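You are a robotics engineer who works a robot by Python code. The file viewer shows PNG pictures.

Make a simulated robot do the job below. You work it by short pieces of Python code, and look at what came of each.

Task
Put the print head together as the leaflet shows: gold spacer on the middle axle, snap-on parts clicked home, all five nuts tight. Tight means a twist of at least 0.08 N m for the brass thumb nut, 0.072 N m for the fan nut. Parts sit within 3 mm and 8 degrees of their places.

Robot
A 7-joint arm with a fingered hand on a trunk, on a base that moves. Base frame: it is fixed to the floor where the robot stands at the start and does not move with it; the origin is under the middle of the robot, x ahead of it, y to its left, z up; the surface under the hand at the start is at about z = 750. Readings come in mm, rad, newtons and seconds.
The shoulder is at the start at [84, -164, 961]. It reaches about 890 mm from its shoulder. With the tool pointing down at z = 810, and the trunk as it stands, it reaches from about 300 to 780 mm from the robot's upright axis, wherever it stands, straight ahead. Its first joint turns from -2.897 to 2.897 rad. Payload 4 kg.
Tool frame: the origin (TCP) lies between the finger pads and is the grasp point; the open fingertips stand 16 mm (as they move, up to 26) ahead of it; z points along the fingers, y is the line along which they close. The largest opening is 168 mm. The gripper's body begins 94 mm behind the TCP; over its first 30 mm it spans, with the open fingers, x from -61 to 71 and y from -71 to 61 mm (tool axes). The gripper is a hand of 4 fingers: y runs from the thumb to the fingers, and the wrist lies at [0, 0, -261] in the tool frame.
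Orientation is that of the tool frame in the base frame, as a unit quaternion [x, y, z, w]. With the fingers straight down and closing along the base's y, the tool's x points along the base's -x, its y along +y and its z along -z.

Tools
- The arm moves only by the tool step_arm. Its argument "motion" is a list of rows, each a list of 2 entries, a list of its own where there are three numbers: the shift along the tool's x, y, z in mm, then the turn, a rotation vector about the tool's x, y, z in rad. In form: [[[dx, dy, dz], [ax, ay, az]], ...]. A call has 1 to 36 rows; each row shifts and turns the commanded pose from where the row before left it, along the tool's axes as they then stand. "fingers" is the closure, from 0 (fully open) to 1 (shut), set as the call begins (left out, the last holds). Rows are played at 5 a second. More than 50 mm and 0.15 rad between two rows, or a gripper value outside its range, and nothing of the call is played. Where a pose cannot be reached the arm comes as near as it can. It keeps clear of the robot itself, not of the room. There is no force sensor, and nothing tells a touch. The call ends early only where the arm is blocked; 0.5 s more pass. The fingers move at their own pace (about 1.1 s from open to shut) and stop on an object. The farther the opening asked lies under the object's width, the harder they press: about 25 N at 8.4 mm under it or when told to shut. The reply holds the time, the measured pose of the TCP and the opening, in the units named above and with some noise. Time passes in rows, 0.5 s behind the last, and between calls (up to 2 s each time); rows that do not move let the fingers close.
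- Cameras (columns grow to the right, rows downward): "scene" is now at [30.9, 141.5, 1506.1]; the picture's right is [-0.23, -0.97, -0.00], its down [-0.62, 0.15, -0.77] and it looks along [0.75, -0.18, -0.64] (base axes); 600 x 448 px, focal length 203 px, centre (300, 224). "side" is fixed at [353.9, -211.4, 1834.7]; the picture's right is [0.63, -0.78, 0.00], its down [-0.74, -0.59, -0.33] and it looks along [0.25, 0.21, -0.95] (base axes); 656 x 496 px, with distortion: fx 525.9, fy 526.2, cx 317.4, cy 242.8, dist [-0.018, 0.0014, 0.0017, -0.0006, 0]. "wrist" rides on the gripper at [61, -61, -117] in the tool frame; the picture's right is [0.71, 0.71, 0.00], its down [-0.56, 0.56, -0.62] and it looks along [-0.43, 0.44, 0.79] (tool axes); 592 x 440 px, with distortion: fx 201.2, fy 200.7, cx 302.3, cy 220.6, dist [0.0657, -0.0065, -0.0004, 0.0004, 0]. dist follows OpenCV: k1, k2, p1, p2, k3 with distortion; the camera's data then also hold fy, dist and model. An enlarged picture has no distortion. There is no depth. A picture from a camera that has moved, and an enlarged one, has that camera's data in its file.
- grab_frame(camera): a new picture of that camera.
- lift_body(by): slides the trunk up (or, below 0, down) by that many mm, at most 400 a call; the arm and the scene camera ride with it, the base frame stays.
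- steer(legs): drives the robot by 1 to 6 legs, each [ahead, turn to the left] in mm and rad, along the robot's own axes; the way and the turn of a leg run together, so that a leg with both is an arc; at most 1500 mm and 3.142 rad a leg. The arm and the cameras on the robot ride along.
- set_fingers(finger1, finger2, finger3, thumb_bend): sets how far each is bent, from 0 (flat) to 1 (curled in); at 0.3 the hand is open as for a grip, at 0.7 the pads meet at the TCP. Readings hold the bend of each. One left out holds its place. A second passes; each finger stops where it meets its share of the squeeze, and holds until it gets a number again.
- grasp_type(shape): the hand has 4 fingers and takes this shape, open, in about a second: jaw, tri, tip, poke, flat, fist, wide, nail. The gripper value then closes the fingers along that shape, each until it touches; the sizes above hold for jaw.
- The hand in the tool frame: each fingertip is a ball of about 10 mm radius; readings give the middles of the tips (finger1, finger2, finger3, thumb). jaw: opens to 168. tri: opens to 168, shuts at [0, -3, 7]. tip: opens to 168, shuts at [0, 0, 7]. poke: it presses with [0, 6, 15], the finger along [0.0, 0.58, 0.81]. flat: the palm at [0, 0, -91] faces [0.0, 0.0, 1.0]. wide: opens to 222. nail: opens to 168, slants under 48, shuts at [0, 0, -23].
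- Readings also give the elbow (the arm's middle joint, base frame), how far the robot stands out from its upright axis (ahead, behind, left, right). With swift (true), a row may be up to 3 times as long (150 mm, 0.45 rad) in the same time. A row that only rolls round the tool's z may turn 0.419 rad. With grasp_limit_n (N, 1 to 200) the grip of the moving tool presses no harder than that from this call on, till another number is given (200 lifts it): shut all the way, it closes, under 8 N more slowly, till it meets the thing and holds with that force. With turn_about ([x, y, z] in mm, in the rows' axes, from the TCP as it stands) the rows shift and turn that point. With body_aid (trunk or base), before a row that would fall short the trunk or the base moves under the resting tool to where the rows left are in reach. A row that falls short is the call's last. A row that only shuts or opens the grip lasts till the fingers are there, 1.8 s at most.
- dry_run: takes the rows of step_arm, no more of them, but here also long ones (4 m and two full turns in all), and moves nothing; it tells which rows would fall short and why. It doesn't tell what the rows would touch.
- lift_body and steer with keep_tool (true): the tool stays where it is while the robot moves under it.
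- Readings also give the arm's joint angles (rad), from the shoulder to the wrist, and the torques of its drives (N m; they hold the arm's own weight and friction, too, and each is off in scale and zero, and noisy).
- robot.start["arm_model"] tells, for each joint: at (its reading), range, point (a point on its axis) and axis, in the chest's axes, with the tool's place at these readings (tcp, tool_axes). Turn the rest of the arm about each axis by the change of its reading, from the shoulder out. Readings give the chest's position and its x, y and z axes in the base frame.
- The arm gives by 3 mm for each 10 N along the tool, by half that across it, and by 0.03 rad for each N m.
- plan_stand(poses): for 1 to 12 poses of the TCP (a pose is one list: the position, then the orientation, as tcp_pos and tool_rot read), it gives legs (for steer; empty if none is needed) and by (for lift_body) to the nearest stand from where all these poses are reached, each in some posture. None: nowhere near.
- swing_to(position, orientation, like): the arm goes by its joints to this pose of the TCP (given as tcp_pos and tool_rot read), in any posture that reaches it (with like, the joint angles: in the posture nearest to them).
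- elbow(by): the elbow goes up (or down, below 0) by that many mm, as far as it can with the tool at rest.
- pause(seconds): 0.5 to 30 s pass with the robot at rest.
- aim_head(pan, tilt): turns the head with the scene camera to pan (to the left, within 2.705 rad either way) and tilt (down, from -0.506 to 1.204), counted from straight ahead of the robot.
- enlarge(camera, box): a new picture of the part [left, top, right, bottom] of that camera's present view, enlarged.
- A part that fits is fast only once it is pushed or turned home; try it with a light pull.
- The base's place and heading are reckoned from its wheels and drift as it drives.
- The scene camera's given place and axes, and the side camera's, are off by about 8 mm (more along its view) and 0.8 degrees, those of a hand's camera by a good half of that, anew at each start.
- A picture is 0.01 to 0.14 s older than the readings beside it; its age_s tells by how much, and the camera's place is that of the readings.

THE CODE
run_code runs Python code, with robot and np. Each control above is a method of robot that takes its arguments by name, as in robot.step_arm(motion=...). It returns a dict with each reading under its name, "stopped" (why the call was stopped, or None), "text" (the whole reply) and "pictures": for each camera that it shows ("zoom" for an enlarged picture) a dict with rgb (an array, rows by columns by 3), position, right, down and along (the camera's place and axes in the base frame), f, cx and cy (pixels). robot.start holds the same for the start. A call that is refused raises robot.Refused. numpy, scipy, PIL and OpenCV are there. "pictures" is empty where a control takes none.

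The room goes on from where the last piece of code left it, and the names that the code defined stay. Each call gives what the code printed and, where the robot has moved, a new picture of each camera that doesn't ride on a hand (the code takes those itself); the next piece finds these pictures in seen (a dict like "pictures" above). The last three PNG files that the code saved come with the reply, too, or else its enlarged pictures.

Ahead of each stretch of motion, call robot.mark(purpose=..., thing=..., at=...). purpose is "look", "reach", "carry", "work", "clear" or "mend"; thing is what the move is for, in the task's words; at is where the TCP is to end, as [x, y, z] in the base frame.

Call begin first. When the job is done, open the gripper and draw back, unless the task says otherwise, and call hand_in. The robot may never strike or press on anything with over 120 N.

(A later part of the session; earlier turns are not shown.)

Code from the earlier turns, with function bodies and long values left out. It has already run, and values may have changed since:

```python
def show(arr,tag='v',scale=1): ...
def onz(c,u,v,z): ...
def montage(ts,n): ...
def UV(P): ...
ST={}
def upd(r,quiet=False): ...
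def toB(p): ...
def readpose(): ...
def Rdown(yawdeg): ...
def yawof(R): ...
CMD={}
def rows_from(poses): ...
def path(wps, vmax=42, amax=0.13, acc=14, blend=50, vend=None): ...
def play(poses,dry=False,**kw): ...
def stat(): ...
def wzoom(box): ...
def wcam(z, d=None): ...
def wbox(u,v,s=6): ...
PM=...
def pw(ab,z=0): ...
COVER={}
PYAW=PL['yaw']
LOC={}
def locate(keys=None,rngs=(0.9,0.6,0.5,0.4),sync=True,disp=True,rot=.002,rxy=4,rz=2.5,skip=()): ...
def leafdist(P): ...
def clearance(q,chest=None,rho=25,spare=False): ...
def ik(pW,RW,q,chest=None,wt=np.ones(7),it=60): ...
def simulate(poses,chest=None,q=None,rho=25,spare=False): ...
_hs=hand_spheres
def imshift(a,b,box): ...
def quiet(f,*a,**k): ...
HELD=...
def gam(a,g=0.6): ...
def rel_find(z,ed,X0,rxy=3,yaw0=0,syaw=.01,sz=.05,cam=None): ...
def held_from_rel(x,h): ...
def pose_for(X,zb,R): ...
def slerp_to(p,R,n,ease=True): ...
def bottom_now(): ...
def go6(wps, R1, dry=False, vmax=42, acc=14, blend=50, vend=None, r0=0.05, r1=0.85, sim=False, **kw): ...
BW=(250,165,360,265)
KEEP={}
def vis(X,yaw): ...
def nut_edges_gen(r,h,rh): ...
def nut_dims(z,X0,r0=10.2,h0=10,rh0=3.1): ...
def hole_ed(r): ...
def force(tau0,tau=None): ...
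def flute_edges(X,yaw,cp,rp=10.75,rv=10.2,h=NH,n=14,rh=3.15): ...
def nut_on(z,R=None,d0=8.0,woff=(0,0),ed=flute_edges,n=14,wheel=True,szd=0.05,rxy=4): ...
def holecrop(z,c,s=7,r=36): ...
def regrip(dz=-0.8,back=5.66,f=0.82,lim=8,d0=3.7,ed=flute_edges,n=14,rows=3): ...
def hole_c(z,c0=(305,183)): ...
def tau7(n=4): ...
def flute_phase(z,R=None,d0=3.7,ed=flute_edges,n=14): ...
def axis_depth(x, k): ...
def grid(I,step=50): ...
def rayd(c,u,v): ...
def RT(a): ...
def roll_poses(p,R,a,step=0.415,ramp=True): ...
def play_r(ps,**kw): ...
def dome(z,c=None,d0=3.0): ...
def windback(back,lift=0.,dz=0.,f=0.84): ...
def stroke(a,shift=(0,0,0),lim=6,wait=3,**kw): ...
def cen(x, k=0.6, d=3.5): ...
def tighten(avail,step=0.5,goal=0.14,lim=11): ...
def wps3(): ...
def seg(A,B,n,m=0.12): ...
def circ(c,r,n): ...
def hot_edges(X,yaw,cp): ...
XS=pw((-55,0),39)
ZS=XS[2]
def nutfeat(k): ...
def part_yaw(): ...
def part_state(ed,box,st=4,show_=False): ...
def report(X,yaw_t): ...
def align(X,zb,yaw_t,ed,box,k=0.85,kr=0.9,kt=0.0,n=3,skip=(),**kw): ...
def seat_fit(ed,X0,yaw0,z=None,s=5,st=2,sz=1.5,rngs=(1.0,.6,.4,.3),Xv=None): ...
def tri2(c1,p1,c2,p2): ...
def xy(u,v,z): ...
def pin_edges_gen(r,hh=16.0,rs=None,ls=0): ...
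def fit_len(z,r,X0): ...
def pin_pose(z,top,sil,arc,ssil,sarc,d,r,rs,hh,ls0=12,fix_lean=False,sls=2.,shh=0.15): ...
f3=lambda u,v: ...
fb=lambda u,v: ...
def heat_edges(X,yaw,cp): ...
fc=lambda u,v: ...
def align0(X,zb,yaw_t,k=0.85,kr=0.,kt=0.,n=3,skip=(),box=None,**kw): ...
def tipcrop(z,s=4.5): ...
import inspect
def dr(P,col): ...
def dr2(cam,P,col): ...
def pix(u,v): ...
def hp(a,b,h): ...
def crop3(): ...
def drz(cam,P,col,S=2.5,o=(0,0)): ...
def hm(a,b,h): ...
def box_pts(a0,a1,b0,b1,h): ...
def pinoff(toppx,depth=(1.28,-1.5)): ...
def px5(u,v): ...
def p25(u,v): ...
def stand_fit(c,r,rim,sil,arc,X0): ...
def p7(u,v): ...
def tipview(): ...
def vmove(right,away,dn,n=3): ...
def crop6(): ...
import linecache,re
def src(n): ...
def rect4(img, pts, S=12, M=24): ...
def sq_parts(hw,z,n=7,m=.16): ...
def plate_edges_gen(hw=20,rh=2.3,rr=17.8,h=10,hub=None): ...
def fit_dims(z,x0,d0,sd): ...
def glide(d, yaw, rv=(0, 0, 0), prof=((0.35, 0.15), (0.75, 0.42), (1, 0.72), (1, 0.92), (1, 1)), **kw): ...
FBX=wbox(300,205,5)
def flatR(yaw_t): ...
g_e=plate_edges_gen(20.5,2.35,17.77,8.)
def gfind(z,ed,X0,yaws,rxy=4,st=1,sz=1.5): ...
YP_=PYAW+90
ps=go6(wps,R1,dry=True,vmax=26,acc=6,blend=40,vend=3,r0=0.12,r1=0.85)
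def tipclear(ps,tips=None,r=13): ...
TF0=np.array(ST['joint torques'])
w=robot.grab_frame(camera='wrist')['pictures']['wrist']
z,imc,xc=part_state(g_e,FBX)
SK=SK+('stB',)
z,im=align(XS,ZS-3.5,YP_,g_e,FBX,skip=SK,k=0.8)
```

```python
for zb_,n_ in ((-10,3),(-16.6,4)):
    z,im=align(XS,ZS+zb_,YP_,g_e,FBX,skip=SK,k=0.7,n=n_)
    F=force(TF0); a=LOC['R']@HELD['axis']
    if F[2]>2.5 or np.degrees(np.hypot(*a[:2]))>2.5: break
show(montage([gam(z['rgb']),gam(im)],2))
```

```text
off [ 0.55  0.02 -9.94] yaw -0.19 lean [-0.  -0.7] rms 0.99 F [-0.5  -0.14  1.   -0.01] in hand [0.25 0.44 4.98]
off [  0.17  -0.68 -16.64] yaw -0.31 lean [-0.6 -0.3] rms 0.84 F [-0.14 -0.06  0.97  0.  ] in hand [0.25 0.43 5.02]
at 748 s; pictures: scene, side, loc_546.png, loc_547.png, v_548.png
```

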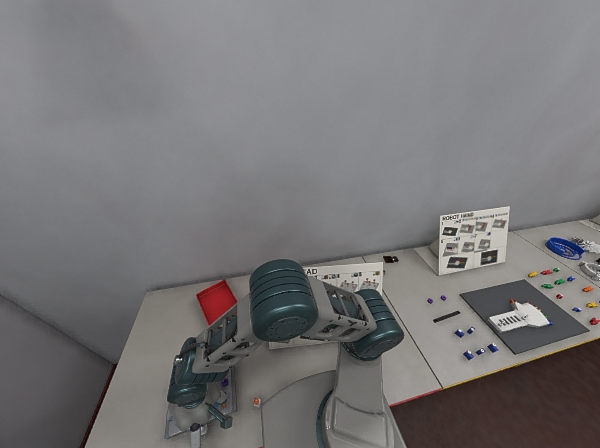

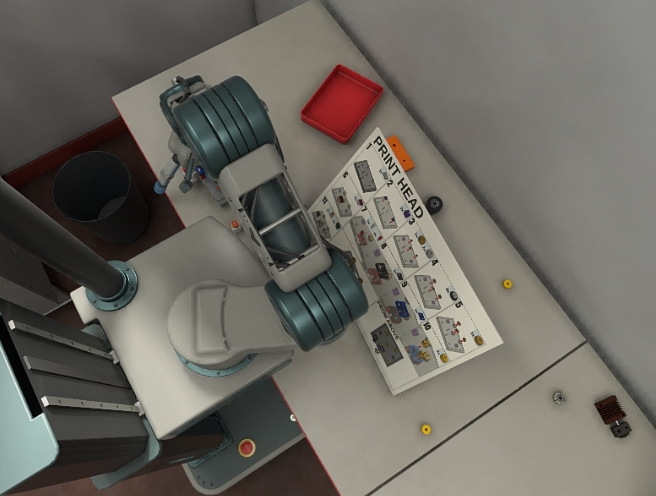

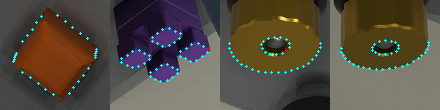

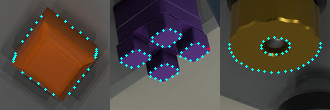

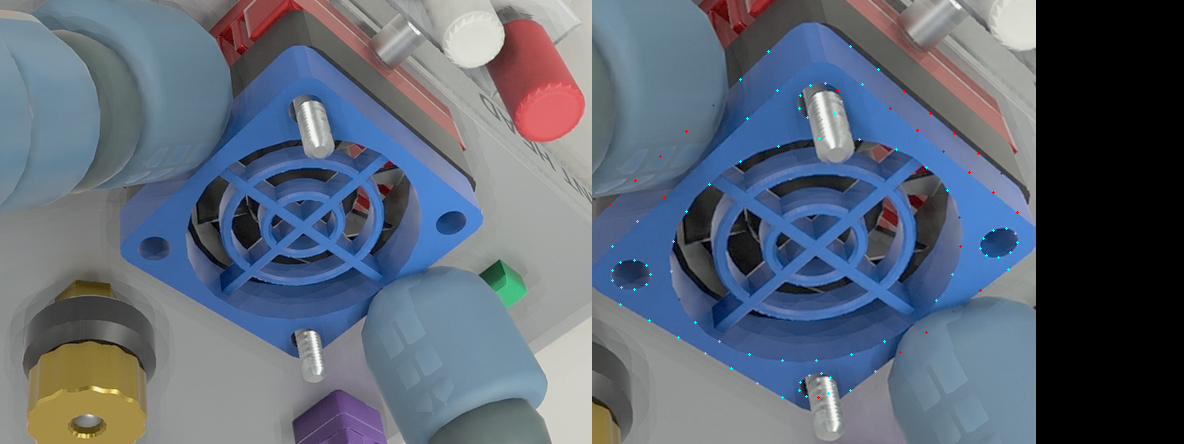

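```python
CMD['p']=LOC['p'].copy()
robot.mark(purpose='clear',thing='fan guard',at=list(toB(CMD['p']+[0,0,14])))
p,R=CMD['p'].copy(),CMD['R'].copy()
play([(p-[0,0,.3],R),(p-[0,0,.3],R),(p+[0,0,1],R),(p+[0,0,6],R),(p+[0,0,14],R)],fingers=0.69,grasp_limit_n=25); stat()
quiet(locate,sync=False,disp=False,skip=('axM','axL','axR','heat','stA','stB','clipR','nutR')); print(LOC['rms'])
xg,im=seat_fit(g_e,pw((-55,0),30),PYAW,s=5); show(gam(im))
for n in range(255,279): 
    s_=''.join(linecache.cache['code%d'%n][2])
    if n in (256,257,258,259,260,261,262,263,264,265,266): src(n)
```

```text
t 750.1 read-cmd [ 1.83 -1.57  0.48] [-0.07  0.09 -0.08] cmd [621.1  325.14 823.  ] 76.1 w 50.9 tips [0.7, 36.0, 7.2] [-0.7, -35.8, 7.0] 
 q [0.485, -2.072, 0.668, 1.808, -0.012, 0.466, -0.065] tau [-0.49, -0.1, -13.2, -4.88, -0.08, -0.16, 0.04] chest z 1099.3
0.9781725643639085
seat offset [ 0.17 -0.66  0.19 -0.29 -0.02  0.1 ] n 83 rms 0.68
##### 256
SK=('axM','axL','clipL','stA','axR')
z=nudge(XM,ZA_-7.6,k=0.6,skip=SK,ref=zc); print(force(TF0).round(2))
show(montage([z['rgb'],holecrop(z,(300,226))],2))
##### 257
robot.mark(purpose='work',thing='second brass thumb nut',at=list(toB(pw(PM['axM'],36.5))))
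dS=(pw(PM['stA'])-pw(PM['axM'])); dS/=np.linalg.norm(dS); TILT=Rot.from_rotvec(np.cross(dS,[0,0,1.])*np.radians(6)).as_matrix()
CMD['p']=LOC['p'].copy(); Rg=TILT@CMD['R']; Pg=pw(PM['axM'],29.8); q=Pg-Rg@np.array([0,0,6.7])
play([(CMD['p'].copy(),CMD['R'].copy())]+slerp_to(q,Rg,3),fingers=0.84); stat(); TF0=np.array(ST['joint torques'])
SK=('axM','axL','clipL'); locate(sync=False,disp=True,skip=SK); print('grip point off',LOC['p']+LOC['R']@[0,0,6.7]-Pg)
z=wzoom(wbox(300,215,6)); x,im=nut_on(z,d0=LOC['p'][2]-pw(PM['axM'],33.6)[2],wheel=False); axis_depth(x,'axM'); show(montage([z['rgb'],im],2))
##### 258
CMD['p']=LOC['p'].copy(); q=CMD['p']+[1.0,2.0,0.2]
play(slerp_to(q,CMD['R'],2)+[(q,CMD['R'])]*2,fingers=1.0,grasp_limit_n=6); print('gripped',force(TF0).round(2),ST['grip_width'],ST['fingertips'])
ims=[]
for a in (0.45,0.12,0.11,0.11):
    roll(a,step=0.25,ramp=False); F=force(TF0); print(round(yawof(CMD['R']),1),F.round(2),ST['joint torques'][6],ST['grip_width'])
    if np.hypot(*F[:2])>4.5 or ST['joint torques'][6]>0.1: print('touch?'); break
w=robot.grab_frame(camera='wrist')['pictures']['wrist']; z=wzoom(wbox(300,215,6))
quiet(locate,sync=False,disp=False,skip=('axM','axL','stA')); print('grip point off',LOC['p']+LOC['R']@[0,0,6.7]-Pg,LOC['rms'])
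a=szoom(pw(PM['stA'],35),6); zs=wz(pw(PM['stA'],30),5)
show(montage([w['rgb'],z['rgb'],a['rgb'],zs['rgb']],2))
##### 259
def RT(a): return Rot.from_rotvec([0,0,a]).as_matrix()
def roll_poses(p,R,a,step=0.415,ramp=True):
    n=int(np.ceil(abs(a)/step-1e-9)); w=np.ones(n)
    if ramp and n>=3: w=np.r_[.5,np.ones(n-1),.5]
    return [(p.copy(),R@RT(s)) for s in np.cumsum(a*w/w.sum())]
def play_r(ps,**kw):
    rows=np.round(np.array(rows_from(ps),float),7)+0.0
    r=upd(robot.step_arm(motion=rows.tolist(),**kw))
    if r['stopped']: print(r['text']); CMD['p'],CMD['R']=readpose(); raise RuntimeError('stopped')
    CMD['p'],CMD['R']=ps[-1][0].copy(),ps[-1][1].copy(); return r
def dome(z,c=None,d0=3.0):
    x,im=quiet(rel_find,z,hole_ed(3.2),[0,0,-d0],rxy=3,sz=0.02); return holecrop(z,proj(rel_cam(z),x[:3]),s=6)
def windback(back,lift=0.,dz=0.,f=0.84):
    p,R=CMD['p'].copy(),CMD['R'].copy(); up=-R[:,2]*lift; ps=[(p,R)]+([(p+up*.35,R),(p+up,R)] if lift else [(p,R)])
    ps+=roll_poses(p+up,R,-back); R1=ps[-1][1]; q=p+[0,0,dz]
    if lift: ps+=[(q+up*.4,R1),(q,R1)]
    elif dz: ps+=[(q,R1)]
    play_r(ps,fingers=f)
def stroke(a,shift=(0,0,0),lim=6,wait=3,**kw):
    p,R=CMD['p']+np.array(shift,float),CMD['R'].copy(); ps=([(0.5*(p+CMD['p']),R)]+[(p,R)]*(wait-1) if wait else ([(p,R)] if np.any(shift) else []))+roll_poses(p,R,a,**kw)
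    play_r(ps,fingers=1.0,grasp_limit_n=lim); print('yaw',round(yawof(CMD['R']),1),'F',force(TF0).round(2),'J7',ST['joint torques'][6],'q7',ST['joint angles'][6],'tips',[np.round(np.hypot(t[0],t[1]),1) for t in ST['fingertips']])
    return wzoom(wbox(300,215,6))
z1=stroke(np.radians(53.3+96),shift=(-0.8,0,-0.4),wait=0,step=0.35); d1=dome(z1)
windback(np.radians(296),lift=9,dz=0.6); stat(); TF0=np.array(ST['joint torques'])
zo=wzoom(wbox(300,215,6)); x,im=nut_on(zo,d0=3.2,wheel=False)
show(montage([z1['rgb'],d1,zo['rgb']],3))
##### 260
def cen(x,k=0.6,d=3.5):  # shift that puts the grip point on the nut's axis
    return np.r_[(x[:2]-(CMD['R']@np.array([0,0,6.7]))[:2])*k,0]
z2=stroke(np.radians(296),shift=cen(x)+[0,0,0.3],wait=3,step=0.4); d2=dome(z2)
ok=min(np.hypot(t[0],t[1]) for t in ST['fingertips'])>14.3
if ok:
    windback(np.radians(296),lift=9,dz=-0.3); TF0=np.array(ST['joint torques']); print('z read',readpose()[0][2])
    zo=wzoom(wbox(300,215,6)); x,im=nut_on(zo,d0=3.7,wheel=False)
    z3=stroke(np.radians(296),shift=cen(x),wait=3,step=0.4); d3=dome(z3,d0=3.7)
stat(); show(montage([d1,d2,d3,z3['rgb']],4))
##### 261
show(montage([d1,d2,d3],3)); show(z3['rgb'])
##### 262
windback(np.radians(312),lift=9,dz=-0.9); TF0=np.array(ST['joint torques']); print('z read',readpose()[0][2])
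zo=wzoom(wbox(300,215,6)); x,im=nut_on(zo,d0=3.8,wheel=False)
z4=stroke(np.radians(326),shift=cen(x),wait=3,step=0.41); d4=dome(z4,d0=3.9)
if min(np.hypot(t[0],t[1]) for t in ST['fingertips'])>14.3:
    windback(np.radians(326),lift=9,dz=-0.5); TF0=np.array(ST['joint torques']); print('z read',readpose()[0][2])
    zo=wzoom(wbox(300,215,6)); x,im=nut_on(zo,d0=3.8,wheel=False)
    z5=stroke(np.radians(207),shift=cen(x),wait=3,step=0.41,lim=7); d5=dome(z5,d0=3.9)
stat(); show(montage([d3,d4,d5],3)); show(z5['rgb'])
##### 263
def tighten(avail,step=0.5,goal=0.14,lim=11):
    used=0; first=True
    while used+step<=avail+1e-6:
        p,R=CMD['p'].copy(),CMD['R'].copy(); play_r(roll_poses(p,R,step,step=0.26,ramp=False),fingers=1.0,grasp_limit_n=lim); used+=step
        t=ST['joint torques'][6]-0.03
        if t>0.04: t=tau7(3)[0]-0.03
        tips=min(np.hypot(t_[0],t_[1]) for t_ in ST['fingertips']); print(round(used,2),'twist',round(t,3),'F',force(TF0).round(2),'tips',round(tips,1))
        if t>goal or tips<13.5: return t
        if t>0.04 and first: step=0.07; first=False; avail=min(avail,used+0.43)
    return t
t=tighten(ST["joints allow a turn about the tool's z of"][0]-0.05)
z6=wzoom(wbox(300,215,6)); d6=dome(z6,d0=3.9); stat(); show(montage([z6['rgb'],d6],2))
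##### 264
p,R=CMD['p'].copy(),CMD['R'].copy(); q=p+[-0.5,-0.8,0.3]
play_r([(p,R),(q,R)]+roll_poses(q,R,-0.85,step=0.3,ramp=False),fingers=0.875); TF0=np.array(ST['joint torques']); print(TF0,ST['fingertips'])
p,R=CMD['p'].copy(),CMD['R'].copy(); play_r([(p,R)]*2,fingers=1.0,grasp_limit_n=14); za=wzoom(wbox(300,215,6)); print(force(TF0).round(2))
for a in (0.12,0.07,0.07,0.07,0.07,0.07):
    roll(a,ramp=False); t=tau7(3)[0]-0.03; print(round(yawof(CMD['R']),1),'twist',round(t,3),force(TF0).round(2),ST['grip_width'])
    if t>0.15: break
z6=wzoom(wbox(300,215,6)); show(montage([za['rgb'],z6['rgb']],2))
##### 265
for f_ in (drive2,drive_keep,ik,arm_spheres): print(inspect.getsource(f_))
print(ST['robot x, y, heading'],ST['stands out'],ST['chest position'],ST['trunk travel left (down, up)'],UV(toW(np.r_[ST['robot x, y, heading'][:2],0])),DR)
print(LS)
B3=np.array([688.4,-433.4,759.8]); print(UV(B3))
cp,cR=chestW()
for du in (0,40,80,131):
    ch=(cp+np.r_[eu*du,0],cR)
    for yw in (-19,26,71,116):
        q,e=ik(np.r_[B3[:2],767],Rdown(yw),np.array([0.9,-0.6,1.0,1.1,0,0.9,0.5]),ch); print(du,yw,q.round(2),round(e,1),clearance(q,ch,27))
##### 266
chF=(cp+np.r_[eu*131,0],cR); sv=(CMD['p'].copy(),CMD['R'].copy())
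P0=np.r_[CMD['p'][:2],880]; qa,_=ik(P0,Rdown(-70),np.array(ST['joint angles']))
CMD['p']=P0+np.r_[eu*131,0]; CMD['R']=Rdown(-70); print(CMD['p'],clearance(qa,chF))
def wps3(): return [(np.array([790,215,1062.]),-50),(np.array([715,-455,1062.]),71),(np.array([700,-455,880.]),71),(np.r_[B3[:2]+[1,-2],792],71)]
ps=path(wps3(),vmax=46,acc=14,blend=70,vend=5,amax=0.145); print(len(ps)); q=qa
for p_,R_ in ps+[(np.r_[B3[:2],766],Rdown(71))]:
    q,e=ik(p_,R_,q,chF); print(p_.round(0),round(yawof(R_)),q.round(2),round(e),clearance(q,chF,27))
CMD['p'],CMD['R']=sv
at 750 s; pictures: scene, side, loc_549.png, v_550.png
```

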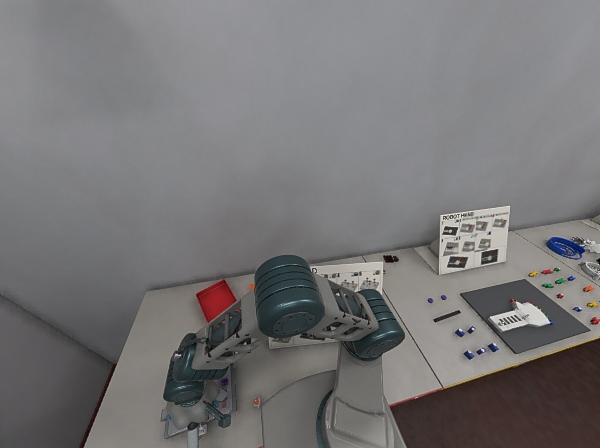

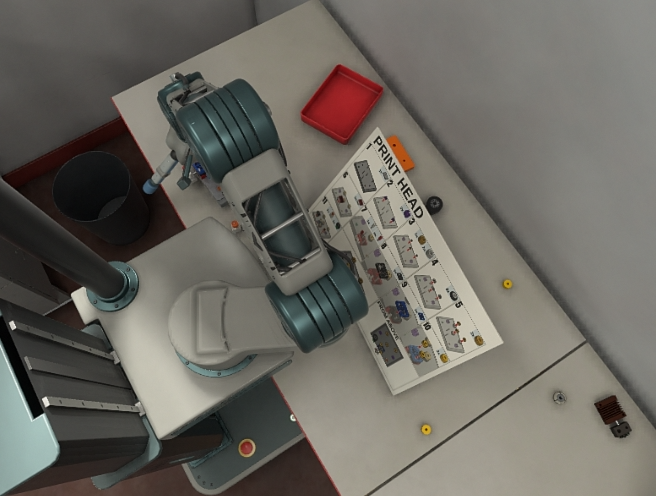

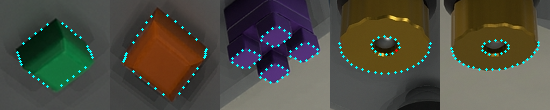

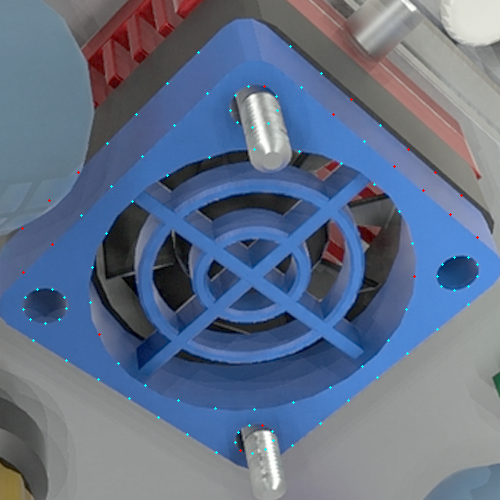

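```python
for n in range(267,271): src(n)
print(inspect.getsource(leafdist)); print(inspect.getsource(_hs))
N1=np.array([480.3,-374.8,759.5]); N2=np.array([823.3,-343.3,759.5]); print(UV(N1),UV(N2))
for N in (N1,N2):
    for yw in (-65,-19,25,71,116):
        q,e=ik(np.r_[N[:2],767],Rdown(yw),np.array([0.9,-0.6,1.0,1.1,0,0.9,0.5]) if N is N2 else np.array([1.5,-1.,0.5,2.2,0,0.4,0.5])); print(yw,q.round(2),round(e,1),clearance(q,None,25))
```

```text
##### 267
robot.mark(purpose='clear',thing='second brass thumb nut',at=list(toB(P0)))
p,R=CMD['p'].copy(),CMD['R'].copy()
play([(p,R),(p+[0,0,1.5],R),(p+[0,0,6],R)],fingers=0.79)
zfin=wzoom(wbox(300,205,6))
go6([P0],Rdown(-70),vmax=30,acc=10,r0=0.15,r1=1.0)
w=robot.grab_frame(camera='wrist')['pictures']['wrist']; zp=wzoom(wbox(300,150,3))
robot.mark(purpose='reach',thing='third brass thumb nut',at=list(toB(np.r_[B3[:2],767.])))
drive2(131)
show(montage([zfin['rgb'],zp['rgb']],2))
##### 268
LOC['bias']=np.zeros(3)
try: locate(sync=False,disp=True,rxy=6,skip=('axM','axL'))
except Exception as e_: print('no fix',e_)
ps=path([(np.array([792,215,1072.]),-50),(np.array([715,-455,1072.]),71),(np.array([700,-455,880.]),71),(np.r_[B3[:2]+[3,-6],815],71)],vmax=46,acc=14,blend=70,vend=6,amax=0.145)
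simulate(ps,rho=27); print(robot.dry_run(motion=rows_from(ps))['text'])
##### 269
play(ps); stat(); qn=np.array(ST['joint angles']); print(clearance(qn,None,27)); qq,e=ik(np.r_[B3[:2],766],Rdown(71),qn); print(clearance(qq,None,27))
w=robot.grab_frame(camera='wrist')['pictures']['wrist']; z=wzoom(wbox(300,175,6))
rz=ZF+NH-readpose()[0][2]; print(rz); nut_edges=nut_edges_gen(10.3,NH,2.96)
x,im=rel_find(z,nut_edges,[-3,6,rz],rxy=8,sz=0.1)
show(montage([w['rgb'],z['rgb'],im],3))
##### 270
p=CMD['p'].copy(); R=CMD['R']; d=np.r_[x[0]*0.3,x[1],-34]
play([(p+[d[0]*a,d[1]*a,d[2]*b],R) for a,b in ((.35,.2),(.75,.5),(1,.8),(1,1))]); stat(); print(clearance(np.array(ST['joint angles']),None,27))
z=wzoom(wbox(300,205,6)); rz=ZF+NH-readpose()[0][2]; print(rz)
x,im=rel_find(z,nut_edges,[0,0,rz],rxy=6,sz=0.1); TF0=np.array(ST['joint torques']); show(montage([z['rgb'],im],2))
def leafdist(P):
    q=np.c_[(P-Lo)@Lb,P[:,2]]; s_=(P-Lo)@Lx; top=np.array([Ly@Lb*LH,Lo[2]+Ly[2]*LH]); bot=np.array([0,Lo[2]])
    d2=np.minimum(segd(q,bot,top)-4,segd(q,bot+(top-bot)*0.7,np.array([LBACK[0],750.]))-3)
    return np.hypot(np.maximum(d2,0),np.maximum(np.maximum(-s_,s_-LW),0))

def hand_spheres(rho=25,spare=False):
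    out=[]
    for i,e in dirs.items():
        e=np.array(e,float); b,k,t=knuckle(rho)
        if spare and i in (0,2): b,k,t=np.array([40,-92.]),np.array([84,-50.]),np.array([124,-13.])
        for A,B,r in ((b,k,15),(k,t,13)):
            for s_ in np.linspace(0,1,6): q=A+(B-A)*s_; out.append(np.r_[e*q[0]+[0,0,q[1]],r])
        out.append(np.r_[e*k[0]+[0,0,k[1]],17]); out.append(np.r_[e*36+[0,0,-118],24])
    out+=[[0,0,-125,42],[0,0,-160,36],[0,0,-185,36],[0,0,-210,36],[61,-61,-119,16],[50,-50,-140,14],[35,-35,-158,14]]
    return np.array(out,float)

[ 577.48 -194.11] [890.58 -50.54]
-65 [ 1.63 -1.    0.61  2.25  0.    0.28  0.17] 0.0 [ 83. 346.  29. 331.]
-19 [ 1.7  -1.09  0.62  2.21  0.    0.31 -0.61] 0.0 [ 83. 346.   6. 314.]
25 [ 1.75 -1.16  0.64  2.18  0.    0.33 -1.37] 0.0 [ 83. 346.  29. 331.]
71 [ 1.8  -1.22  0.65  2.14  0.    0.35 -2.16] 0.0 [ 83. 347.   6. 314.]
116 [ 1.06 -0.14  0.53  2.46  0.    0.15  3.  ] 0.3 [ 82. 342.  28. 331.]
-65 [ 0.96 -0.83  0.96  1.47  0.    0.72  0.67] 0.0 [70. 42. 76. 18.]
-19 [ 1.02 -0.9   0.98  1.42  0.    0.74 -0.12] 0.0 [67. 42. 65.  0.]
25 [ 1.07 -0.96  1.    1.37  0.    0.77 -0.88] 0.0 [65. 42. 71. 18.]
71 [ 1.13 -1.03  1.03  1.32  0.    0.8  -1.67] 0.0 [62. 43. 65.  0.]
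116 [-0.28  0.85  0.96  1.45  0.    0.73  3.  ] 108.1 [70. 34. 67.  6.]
at 750 s; pictures: none, as the robot has not moved
```

```python
GRDS=pw((-55,0),30)+np.r_[xg[:2],0]
CMD['p']=LOC['p'].copy(); P0=np.r_[CMD['p'][:2]+[14,-6],885]
robot.mark(purpose='reach',thing='first fan nut',at=list(toB(np.r_[N2[:2],767])))
go6([CMD['p']+[0,-2,22],P0],Rdown(68),vmax=30,acc=10,blend=15,r0=0.2,r1=1.0)
upd(robot.grasp_type(shape='jaw')); print(ST['fingertips'])
YN=25.6
wps=[(np.array([760,215,1066.]),45),(xy(770,-20,1072),YN),(xy(880,-52,985),YN),(xy(886,-51,815),YN)]
ps=path(wps,vmax=46,acc=14,blend=70,vend=6,amax=0.145); print(len(ps)); q=np.array(ST['joint angles'])
for p_,R_ in ps+[(np.r_[N2[:2],767],Rdown(YN))]:
    q,e=ik(p_,R_,q); print(UV(p_).round(0),round(p_[2]),round(yawof(R_)),round(e),clearance(q,None,25))
print(robot.dry_run(motion=rows_from(ps))['text'])
```

```text
t 751.4 read-cmd [ 0.27 -1.85  0.28] [ 0.01  0.35 -0.07] cmd [635.26 319.38 885.  ] 68.0 w 51.0 tips [0.7, 36.0, 7.2] [-0.7, -35.8, 7.0] 
 q [0.337, -1.92, 0.597, 1.644, -0.009, 0.904, 0.068] tau [0.14, 0.27, -13.69, -4.8, 0.08, 0.13, 0.0] chest z 1099.5
[[93.7, -0.4, 5.8], [0.2, 91.8, 8.0], [-94.9, -0.1, 5.5], [-0.4, -91.9, 7.1]]
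26
[502. 509.] 895 67 0 [283. 383. 215. 390.]
[519. 503.] 915 64 0 [275. 367. 210. 373.]
[544. 493.] 945 60 0 [266. 342. 200. 348.]
[571. 483.] 978 56 0 [262. 314. 186. 321.]
[599. 472.] 1011 52 0 [264. 287. 172. 295.]
[626. 456.] 1041 48 0 [269. 261. 153. 269.]
[650. 425.] 1061 44 0 [265. 240. 126. 248.]
[664. 384.] 1067 42 0 [253. 227.  95. 234.]
[675. 341.] 1067 40 0 [245. 218.  65. 224.]
[687. 298.] 1068 39 0 [243. 210.  48. 213.]
[698. 255.] 1069 37 0 [242. 202.  38. 203.]
[709. 212.] 1069 35 0 [243. 196.  32. 193.]
[720. 170.] 1070 33 0 [243. 190.  31. 183.]
[732. 127.] 1070 32 0 [244. 184.  32. 173.]
[743.  84.] 1071 30 0 [244. 179.  33. 163.]
[754.  41.] 1071 28 0 [245. 174.  32. 153.]
[772.   2.] 1065 27 0 [242. 161.  33. 136.]
[801. -26.] 1047 26 0 [232. 133.  45. 107.]
[834. -39.] 1021 26 0 [221.  99.  58.  74.]
[862. -47.] 987 26 0 [200.  71.  75.  47.]
[878. -51.] 947 26 0 [174.  55.  67.  30.]
[883. -52.] 903 26 0 [143.  50.  48.  26.]
[884. -51.] 865 26 0 [118.  49.  49.  24.]
[885. -51.] 837 26 0 [101.  48.  61.  23.]
[886. -51.] 821 26 0 [92. 47. 70. 23.]
[886. -51.] 815 26 0 [88. 47. 73. 23.]
[891. -51.] 767 26 0 [65. 42. 71. 18.]
every row is in reach
fingertips at the last pose, as now bent (base frame): [[781.0, -254.0, 811.0], [904.0, -300.0, 809.0], [863.0, -425.0, 812.0], [739.0, -379.0, 811.0]]
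at 752 s; pictures: scene, side
```

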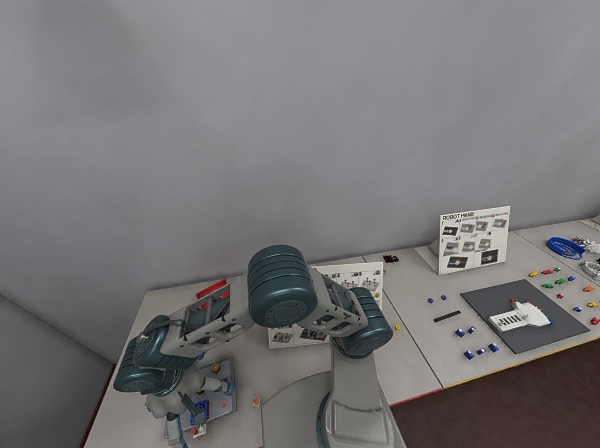

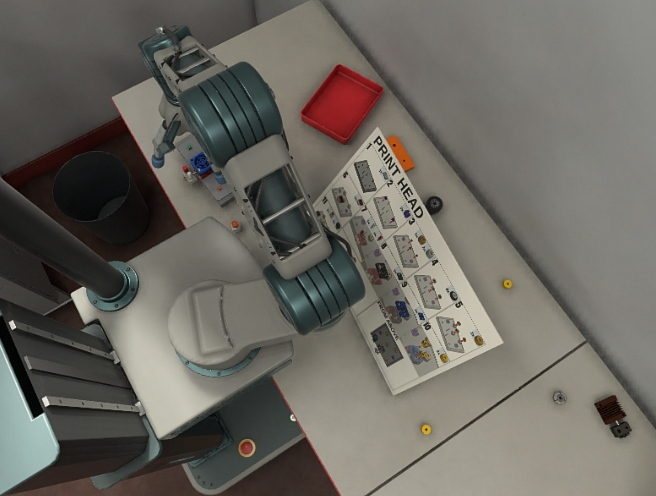

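```python
play(ps,fingers=0.83,grasp_limit_n=25); stat(); print(ST['fingertips'],clearance(np.array(ST['joint angles']),None,25))
w=robot.grab_frame(camera='wrist')['pictures']['wrist']; z=wzoom(wbox(300,175,6))
rz=750.1+10-readpose()[0][2]; print(rz)
xn,im=nut_dims(z,np.array([3,-1.,rz]),r0=9.2,h0=10,rh0=2.5)
show(montage([gam(w['rgb']),gam(z['rgb']),gam(im)],3))
```

```text
t 758.0 read-cmd [3.56 1.05 1.09] [-0.2   0.01  0.21] cmd [ 818.83 -342.22  815.  ] 25.6 w 28.5 tips [0.9, 23.1, 6.6] [0.0, -23.6, 7.2] 
 q [1.059, -0.956, 0.878, 1.415, 0.005, 0.848, -0.89] tau [0.2, -0.39, -15.46, -4.76, 0.09, -0.02, 0.01] chest z 1099.4
[[22.0, -0.6, 8.3], [0.9, 23.1, 6.6], [-24.4, 0.2, 7.1], [0.0, -23.6, 7.2]] [91. 42. 77. 17.]
-55.985566880013266
x y r h rh [ 3.09 -1.13  8.71 10.24  2.39] rms 0.81
at 758 s; pictures: scene, side, v_551.png
```

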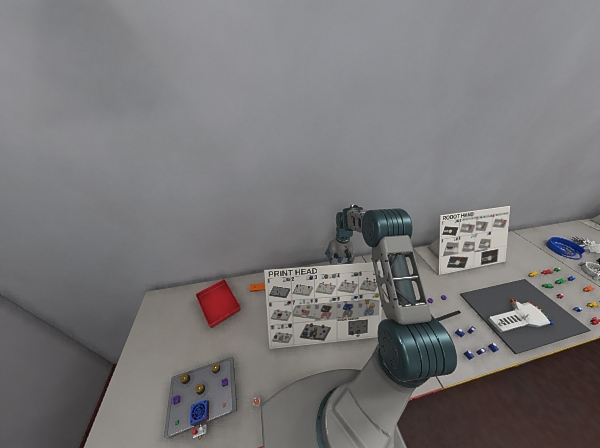

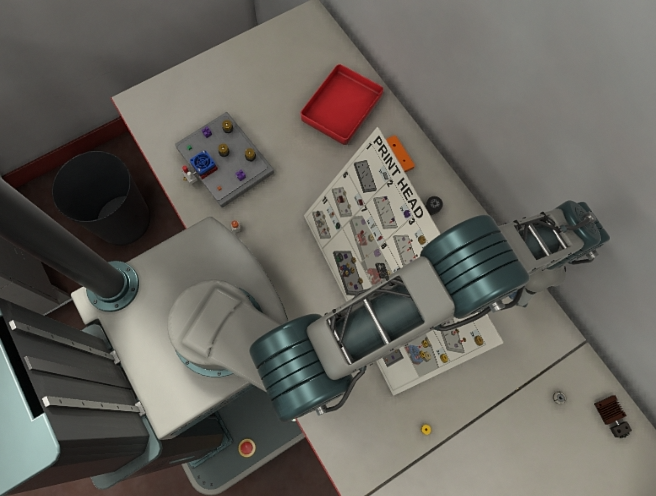

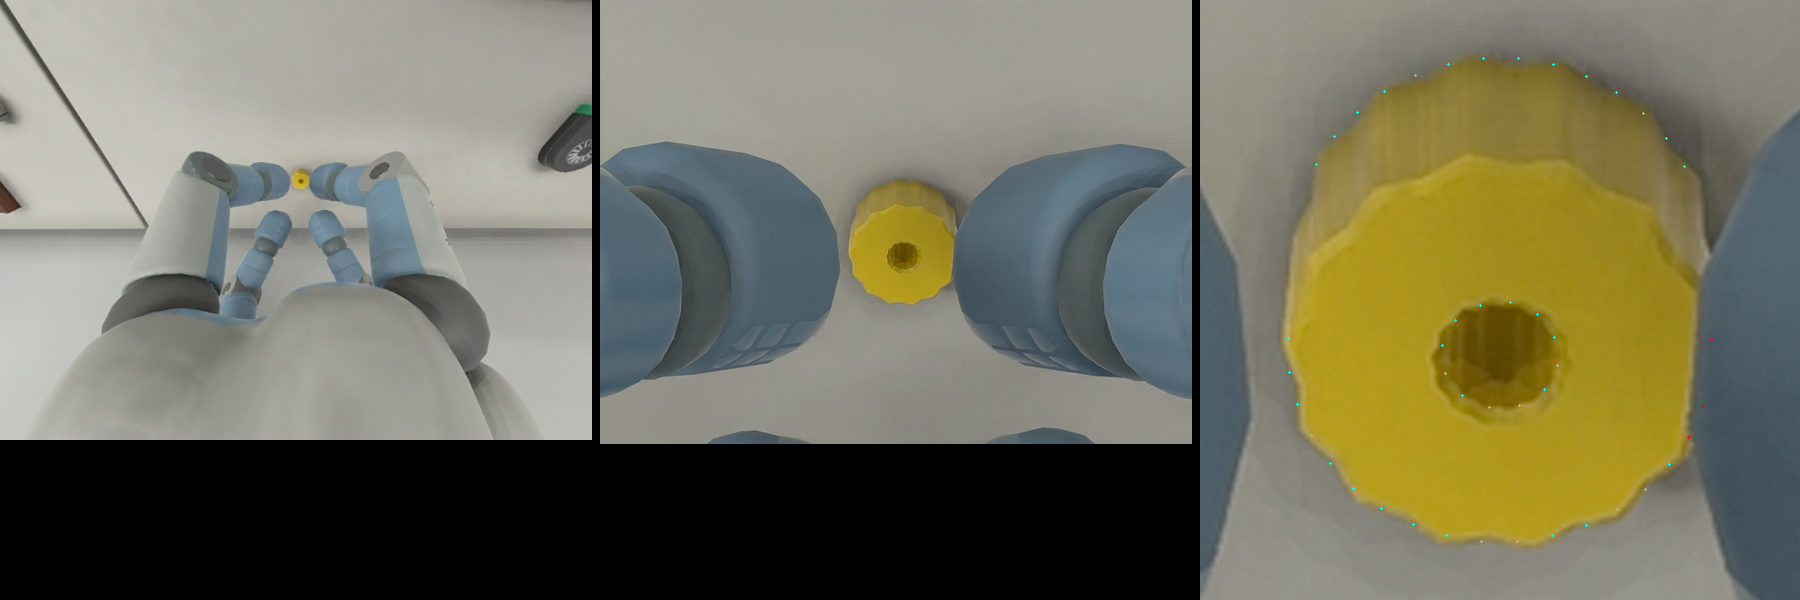

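```python
cw=wcam(w); print('wall at u',UV(onz(cw,300,228.5,750.1)),UV(onz(cw,100,228.5,750.1)),'tcp',UV(readpose()[0]))
FH=10.2; fn_e=nut_edges_gen(8.7,FH,2.75)
fnf_e=lambda X,yaw,cp: flute_edges(X,yaw,cp,rp=9.05,rv=8.5,h=FH,n=14,rh=2.8)
KEEP['blow2']=wcam(wzoom([490,80,590,190]))
p=CMD['p'].copy(); R=CMD['R']; d=np.r_[xn[0]*0.8,xn[1]*.9,-38]
play([(p+[d[0]*a,d[1]*a,d[2]*b],R) for a,b in ((.35,.2),(.75,.5),(1,.8),(1,1))]); stat(); print(clearance(np.array(ST['joint angles']),None,25))
z=wzoom(wbox(300,205,6)); rz=750.1+FH-readpose()[0][2]; print(rz)
xn,im=nut_dims(z,np.array([0,0,rz]),r0=8.7,h0=FH,rh0=2.75); TF0=np.array(ST['joint torques']); show(montage([gam(z['rgb']),gam(im)],2))
```

```text
wall at u [959.57 -51.42] [ 959.6  -278.17] tcp [889.01 -48.82]
t 759.2 read-cmd [ 5.7  -0.79  0.88] [-0.04  0.05  0.21] cmd [ 821.3  -343.23  777.  ] 25.6 w 28.5 tips [0.9, 23.1, 6.6] [0.0, -23.6, 7.2] 
 q [1.072, -0.97, 0.99, 1.36, 0.005, 0.792, -0.888] tau [0.12, -0.4, -15.88, -4.52, 0.09, -0.05, 0.03] chest z 1101.0
[70. 41. 76. 17.]
-17.583698494266628
x y r h rh [0.76 0.27 8.81 9.9  2.36] rms 0.86
at 759 s; pictures: scene, side, v_552.png
```

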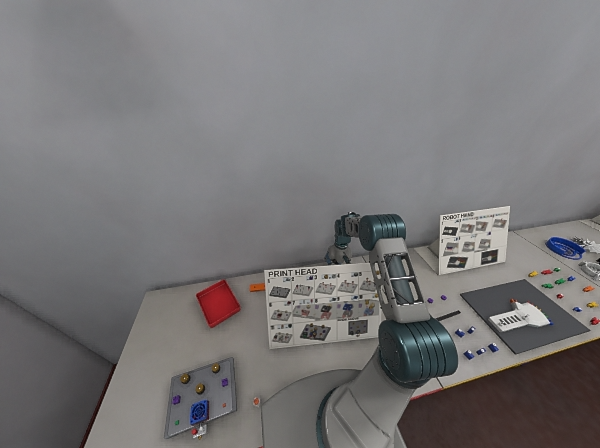

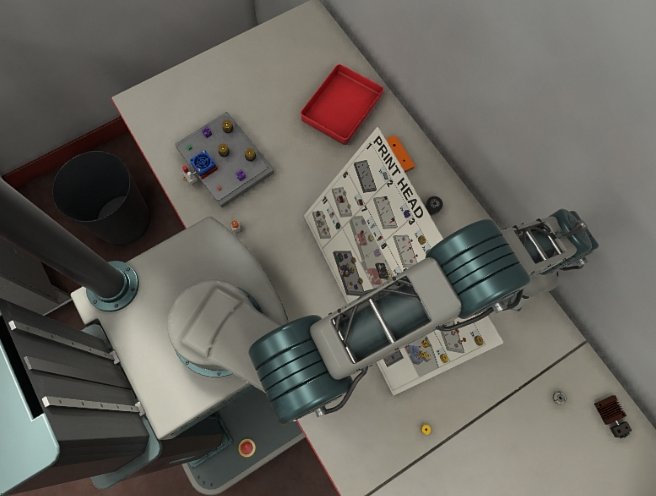

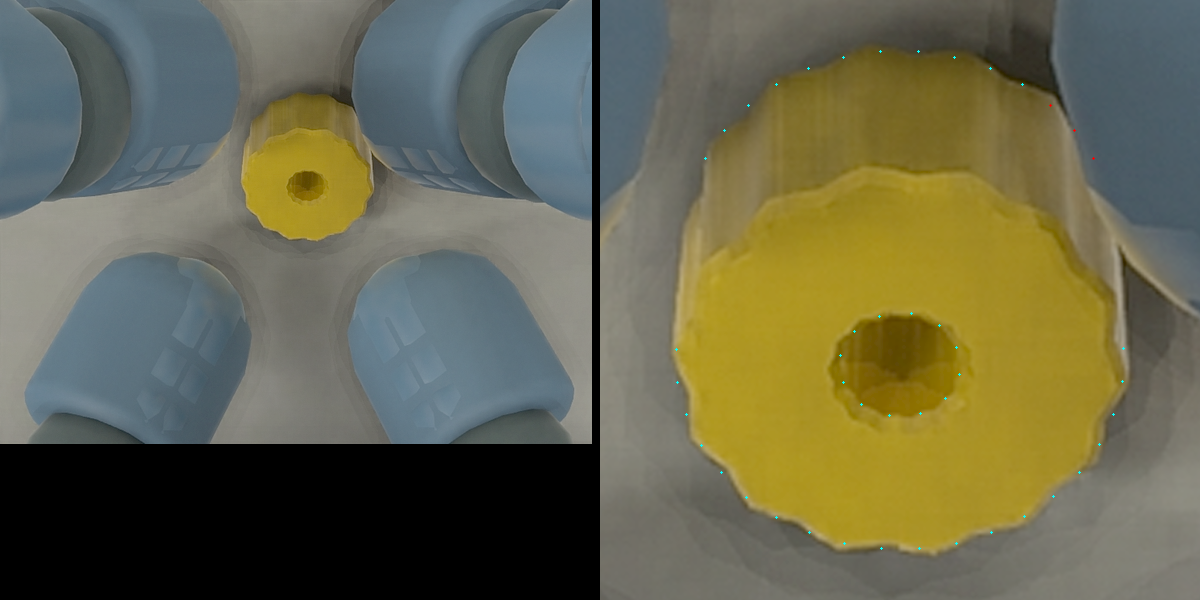

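```python
p=CMD['p'].copy(); R=CMD['R']; d=np.r_[0.6,0.2,-11.4]
play([(p+[d[0]*a,d[1]*a,d[2]*b],R) for a,b in ((.5,.35),(1,.72),(1,.92),(1,1))]); stat(); print(force(TF0).round(2))
z=wzoom(wbox(300,205,6)); rz=750.1+10-readpose()[0][2]; print(rz)
x,im=rel_find(z,fn_e,[0,0,rz],rxy=4,sz=0.1); show(montage([gam(z['rgb']),gam(im)],2))
```

```text
t 760.4 read-cmd [ 3.5  -0.58 -0.02] [-0.1  -0.05  0.21] cmd [ 821.9  -343.03  765.6 ] 25.6 w 28.5 tips [0.9, 23.1, 6.6] [0.0, -23.6, 7.2] 
 q [1.066, -0.96, 1.018, 1.353, 0.005, 0.771, -0.892] tau [-0.02, 0.03, -15.44, -4.49, 0.04, -0.04, 0.02] chest z 1101.0
[-0.07  0.07  0.74 -0.01]
-5.4837811830002465
rel [-0.04  1.34 -5.5   0.  ] along tool [1.22 0.54 5.5 ] n 41 rms 1.11
at 760 s; pictures: scene, side, v_553.png
```

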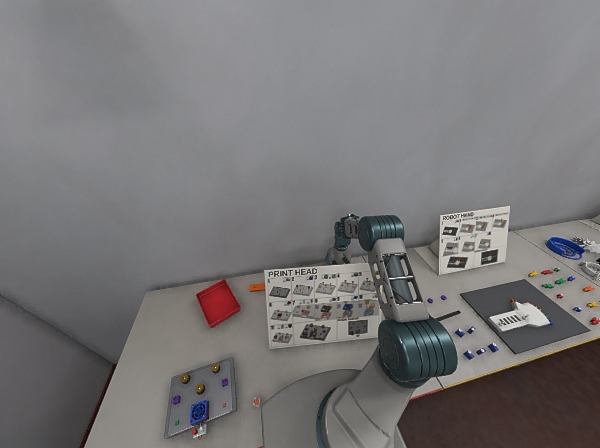

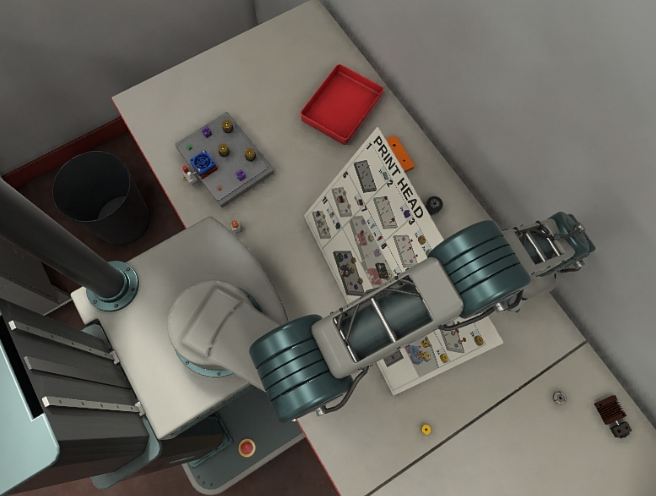

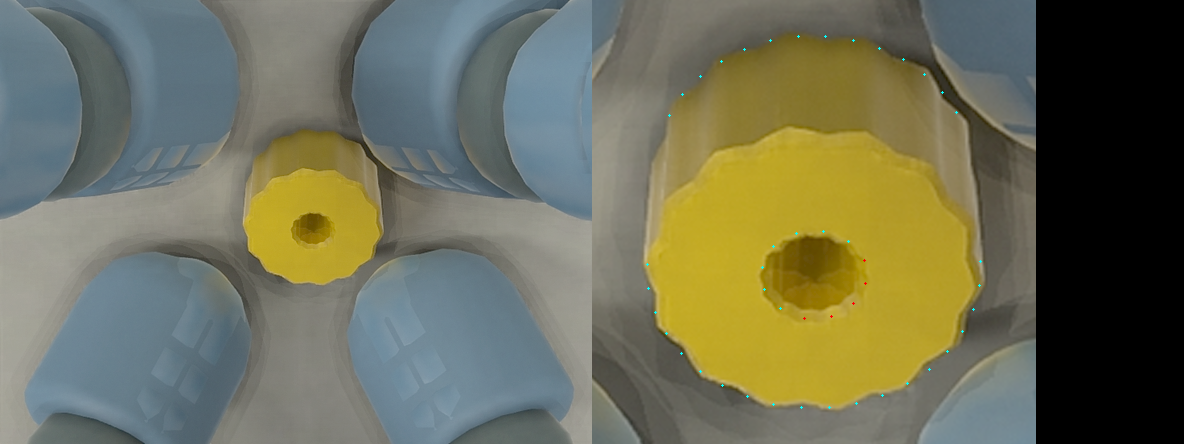

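```python
p=CMD['p']+[0.6,0.9,-1.2]
play(slerp_to(p,CMD['R'],2)+[(p,CMD['R'])]*6,fingers=1.0,grasp_limit_n=7); stat(); print(force(TF0).round(2),ST['fingertips'],ST['bend'])
za=wzoom(wbox(300,205,6))
robot.mark(purpose='carry',thing='first fan nut',at=list(toB(pw(PM['stB'],50))))
play([(p+[0,0,d],CMD['R']) for d in (1,2.5,4.5,7.5)]); stat(); print(ST['fingertips'],ST['bend'])
zb=wzoom(wbox(300,205,6)); print(BW,imshift(za,zb,(275,190,335,250)))
x,im=rel_find(zb,hole_ed(2.8),[0,0,-7.2],rxy=2.5,sz=0.02); show(montage([gam(za['rgb']),gam(zb['rgb']),gam(im)],3))
```

```text
t 762.6 read-cmd [ 3.   -0.28  1.38] [-0.1  -0.05  0.21] cmd [ 822.5  -342.13  764.4 ] 25.6 w 15.9 tips [-0.4, 15.9, 5.9] [1.0, -15.6, 5.7] 
 q [1.065, -0.96, 1.018, 1.353, 0.005, 0.77, -0.89] tau [-0.32, -0.08, -15.6, -4.64, 0.04, -0.04, 0.03] chest z 1101.0
[-0.2  -0.04  0.36  0.  ] [[16.2, -0.4, 6.0], [-0.4, 15.9, 5.9], [-16.1, 0.9, 5.9], [1.0, -15.6, 5.7]] [0.67, 0.67, 0.67, 0.66]
t 763.7 read-cmd [ 4.3  -0.69  0.78] [-0.2   0.01  0.21] cmd [ 822.5  -342.13  771.9 ] 25.6 w 15.9 tips [-0.4, 15.9, 5.9] [1.0, -15.6, 5.7] 
 q [1.065, -0.962, 1.0, 1.358, 0.005, 0.782, -0.89] tau [-0.75, 0.15, -15.81, -4.95, -0.05, 0.11, -0.01] chest z 1101.0
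[[16.2, -0.4, 6.0], [-0.4, 15.9, 5.9], [-16.1, 0.9, 5.9], [1.0, -15.6, 5.7]] [0.67, 0.67, 0.67, 0.66]
(250, 165, 360, 265) (array([0.05, 0.06], dtype=float32), 0.9956775903701782)
rel [-0.   -0.64 -7.2   0.  ] along tool [-0.58 -0.28  7.2 ] n 24 rms 0.34
at 764 s; pictures: scene, side, v_554.png
```

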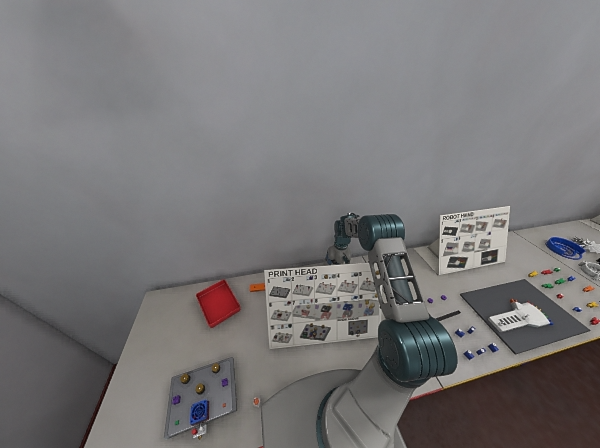

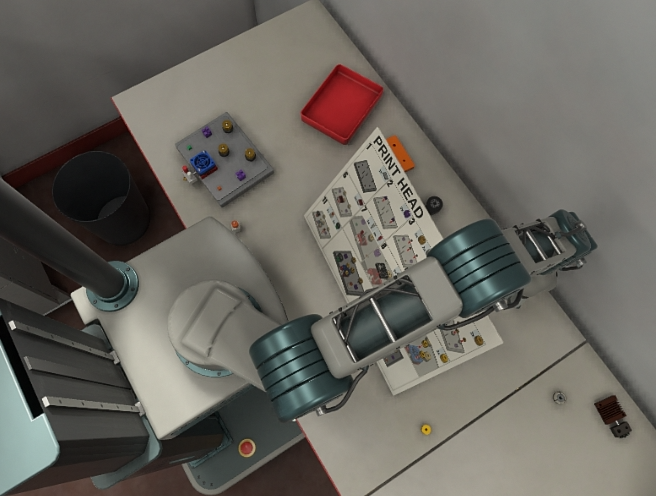

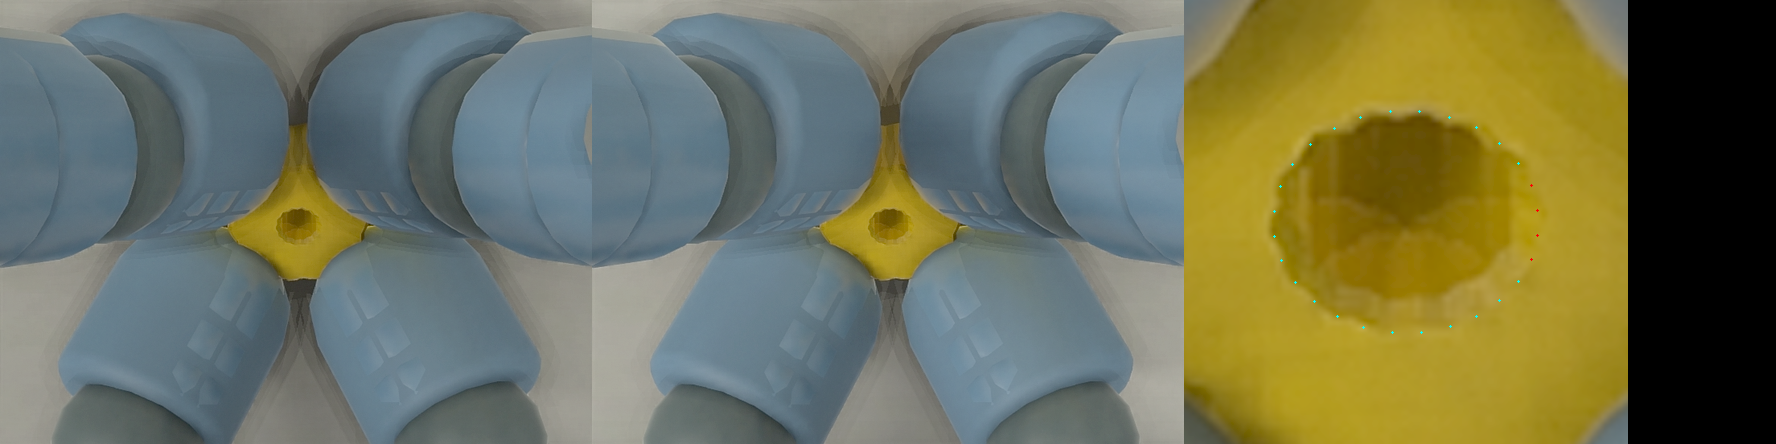

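```python
x,im=rel_find(zb,hole_ed(2.8),[0,0,-7.0],rxy=2.5,sz=0.02); held_from_rel(np.r_[x,0,0],10.0)
XB=pw(PM['stB'],39); XA=pw(PM['stA'],39); YS=PYAW+27
R=Rdown(YS); tp=pose_for(XB,ZS+10,R); p=CMD['p']
wps=[(xy(884,-51,830),YN),(xy(876,-50,1000),YN),(xy(770,-10,1078),YN),(np.array([735,235,1072.]),YS),(np.r_[tp[:2],880],YS),(tp,YS)]
ps=path(wps,vmax=40,acc=8,blend=70,vend=4,amax=0.145); print(len(ps)); q=simulate(ps,rho=17)
pe=pose_for(XB,ZS-6,R)
test=ps[::2]+[ps[-1],(pe,R),(pe,R@RT(1.6)),(pe,R),(pe,R@RT(-2.0)),(pe,R@RT(-3.9))]
t=robot.dry_run(motion=rows_from(test))['text']; print(t)
assert t.startswith('every')
play(ps); stat(); TF0=np.array(ST['joint torques'])
zc=wzoom(wbox(300,205,6)); BN=(275,190,335,250); print(imshift(zb,zc,BN))
x,im=rel_find(zc,hole_ed(2.8),[0,0,-7.0],rxy=2,sz=0.02); held_from_rel(np.r_[x,0,0],10.0)
SK=('axM','axL','axR','stA','stB','heat')
LOC['bias']=np.array([-2.5,-0.5,0]); locate(sync=False,disp=True,rxy=6,skip=SK)
print('off',bottom_now()-XB)
w=robot.grab_frame(camera='wrist')['pictures']['wrist']; show(montage([gam(w['rgb']),gam(zc['rgb'])],2))
```

```text
rel [-0.13 -0.6  -7.    0.  ] along tool [-0.48 -0.37  7.  ] n 24 rms 0.35
33
sim: end q [ 0.36 -2.02  0.67  1.7  -0.    0.76  1.1 ] err 0.0 min clearance (arm-leaf, arm-wall, hand-leaf, hand-wall) [70. 44. 38. 24.] at end [281. 408. 197. 442.]
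every row is in reach
fingertips at the last pose, as now bent (base frame): [[617.0, 310.0, 818.0], [595.0, 306.0, 818.0], [591.0, 328.0, 818.0], [613.0, 332.0, 818.0]]
t 770.7 read-cmd [ 1.86 -0.1   0.56] [-0.12  0.13  0.14] cmd [601.98 316.23 839.81] 12.9 w 15.5 tips [-0.4, 15.9, 5.9] [1.0, -15.6, 5.7] 
 q [0.372, -2.023, 0.682, 1.686, -0.002, 0.777, 1.091] tau [-0.37, 0.19, -13.53, -4.73, 0.0, -0.07, -0.01] chest z 1100.7
(array([1.35, 1.22], dtype=float32), 0.9128681421279907)
rel [-0.79 -0.55 -7.    0.  ] along tool [-0.36 -0.89  7.  ] n 18 rms 1.12
sight [602.88 316.27 839.62] yaw 12.89 tilt [-0.15 -0.16] | -cmd [ 0.91  0.05 -0.19] -0.03 | -read [-0.95  0.14 -0.75] 
   fix [-1.34  0.23  0.07  0.01  0.06 -0.17] sd [0.39 0.47 0.4 ] {'pegG': 12, 'clipR': 12, 'nutM': 14, 'nutR': 36} rms 1.24
off [0.33 0.   9.81]
at 771 s; pictures: scene, side, loc_555.png, v_556.png
```

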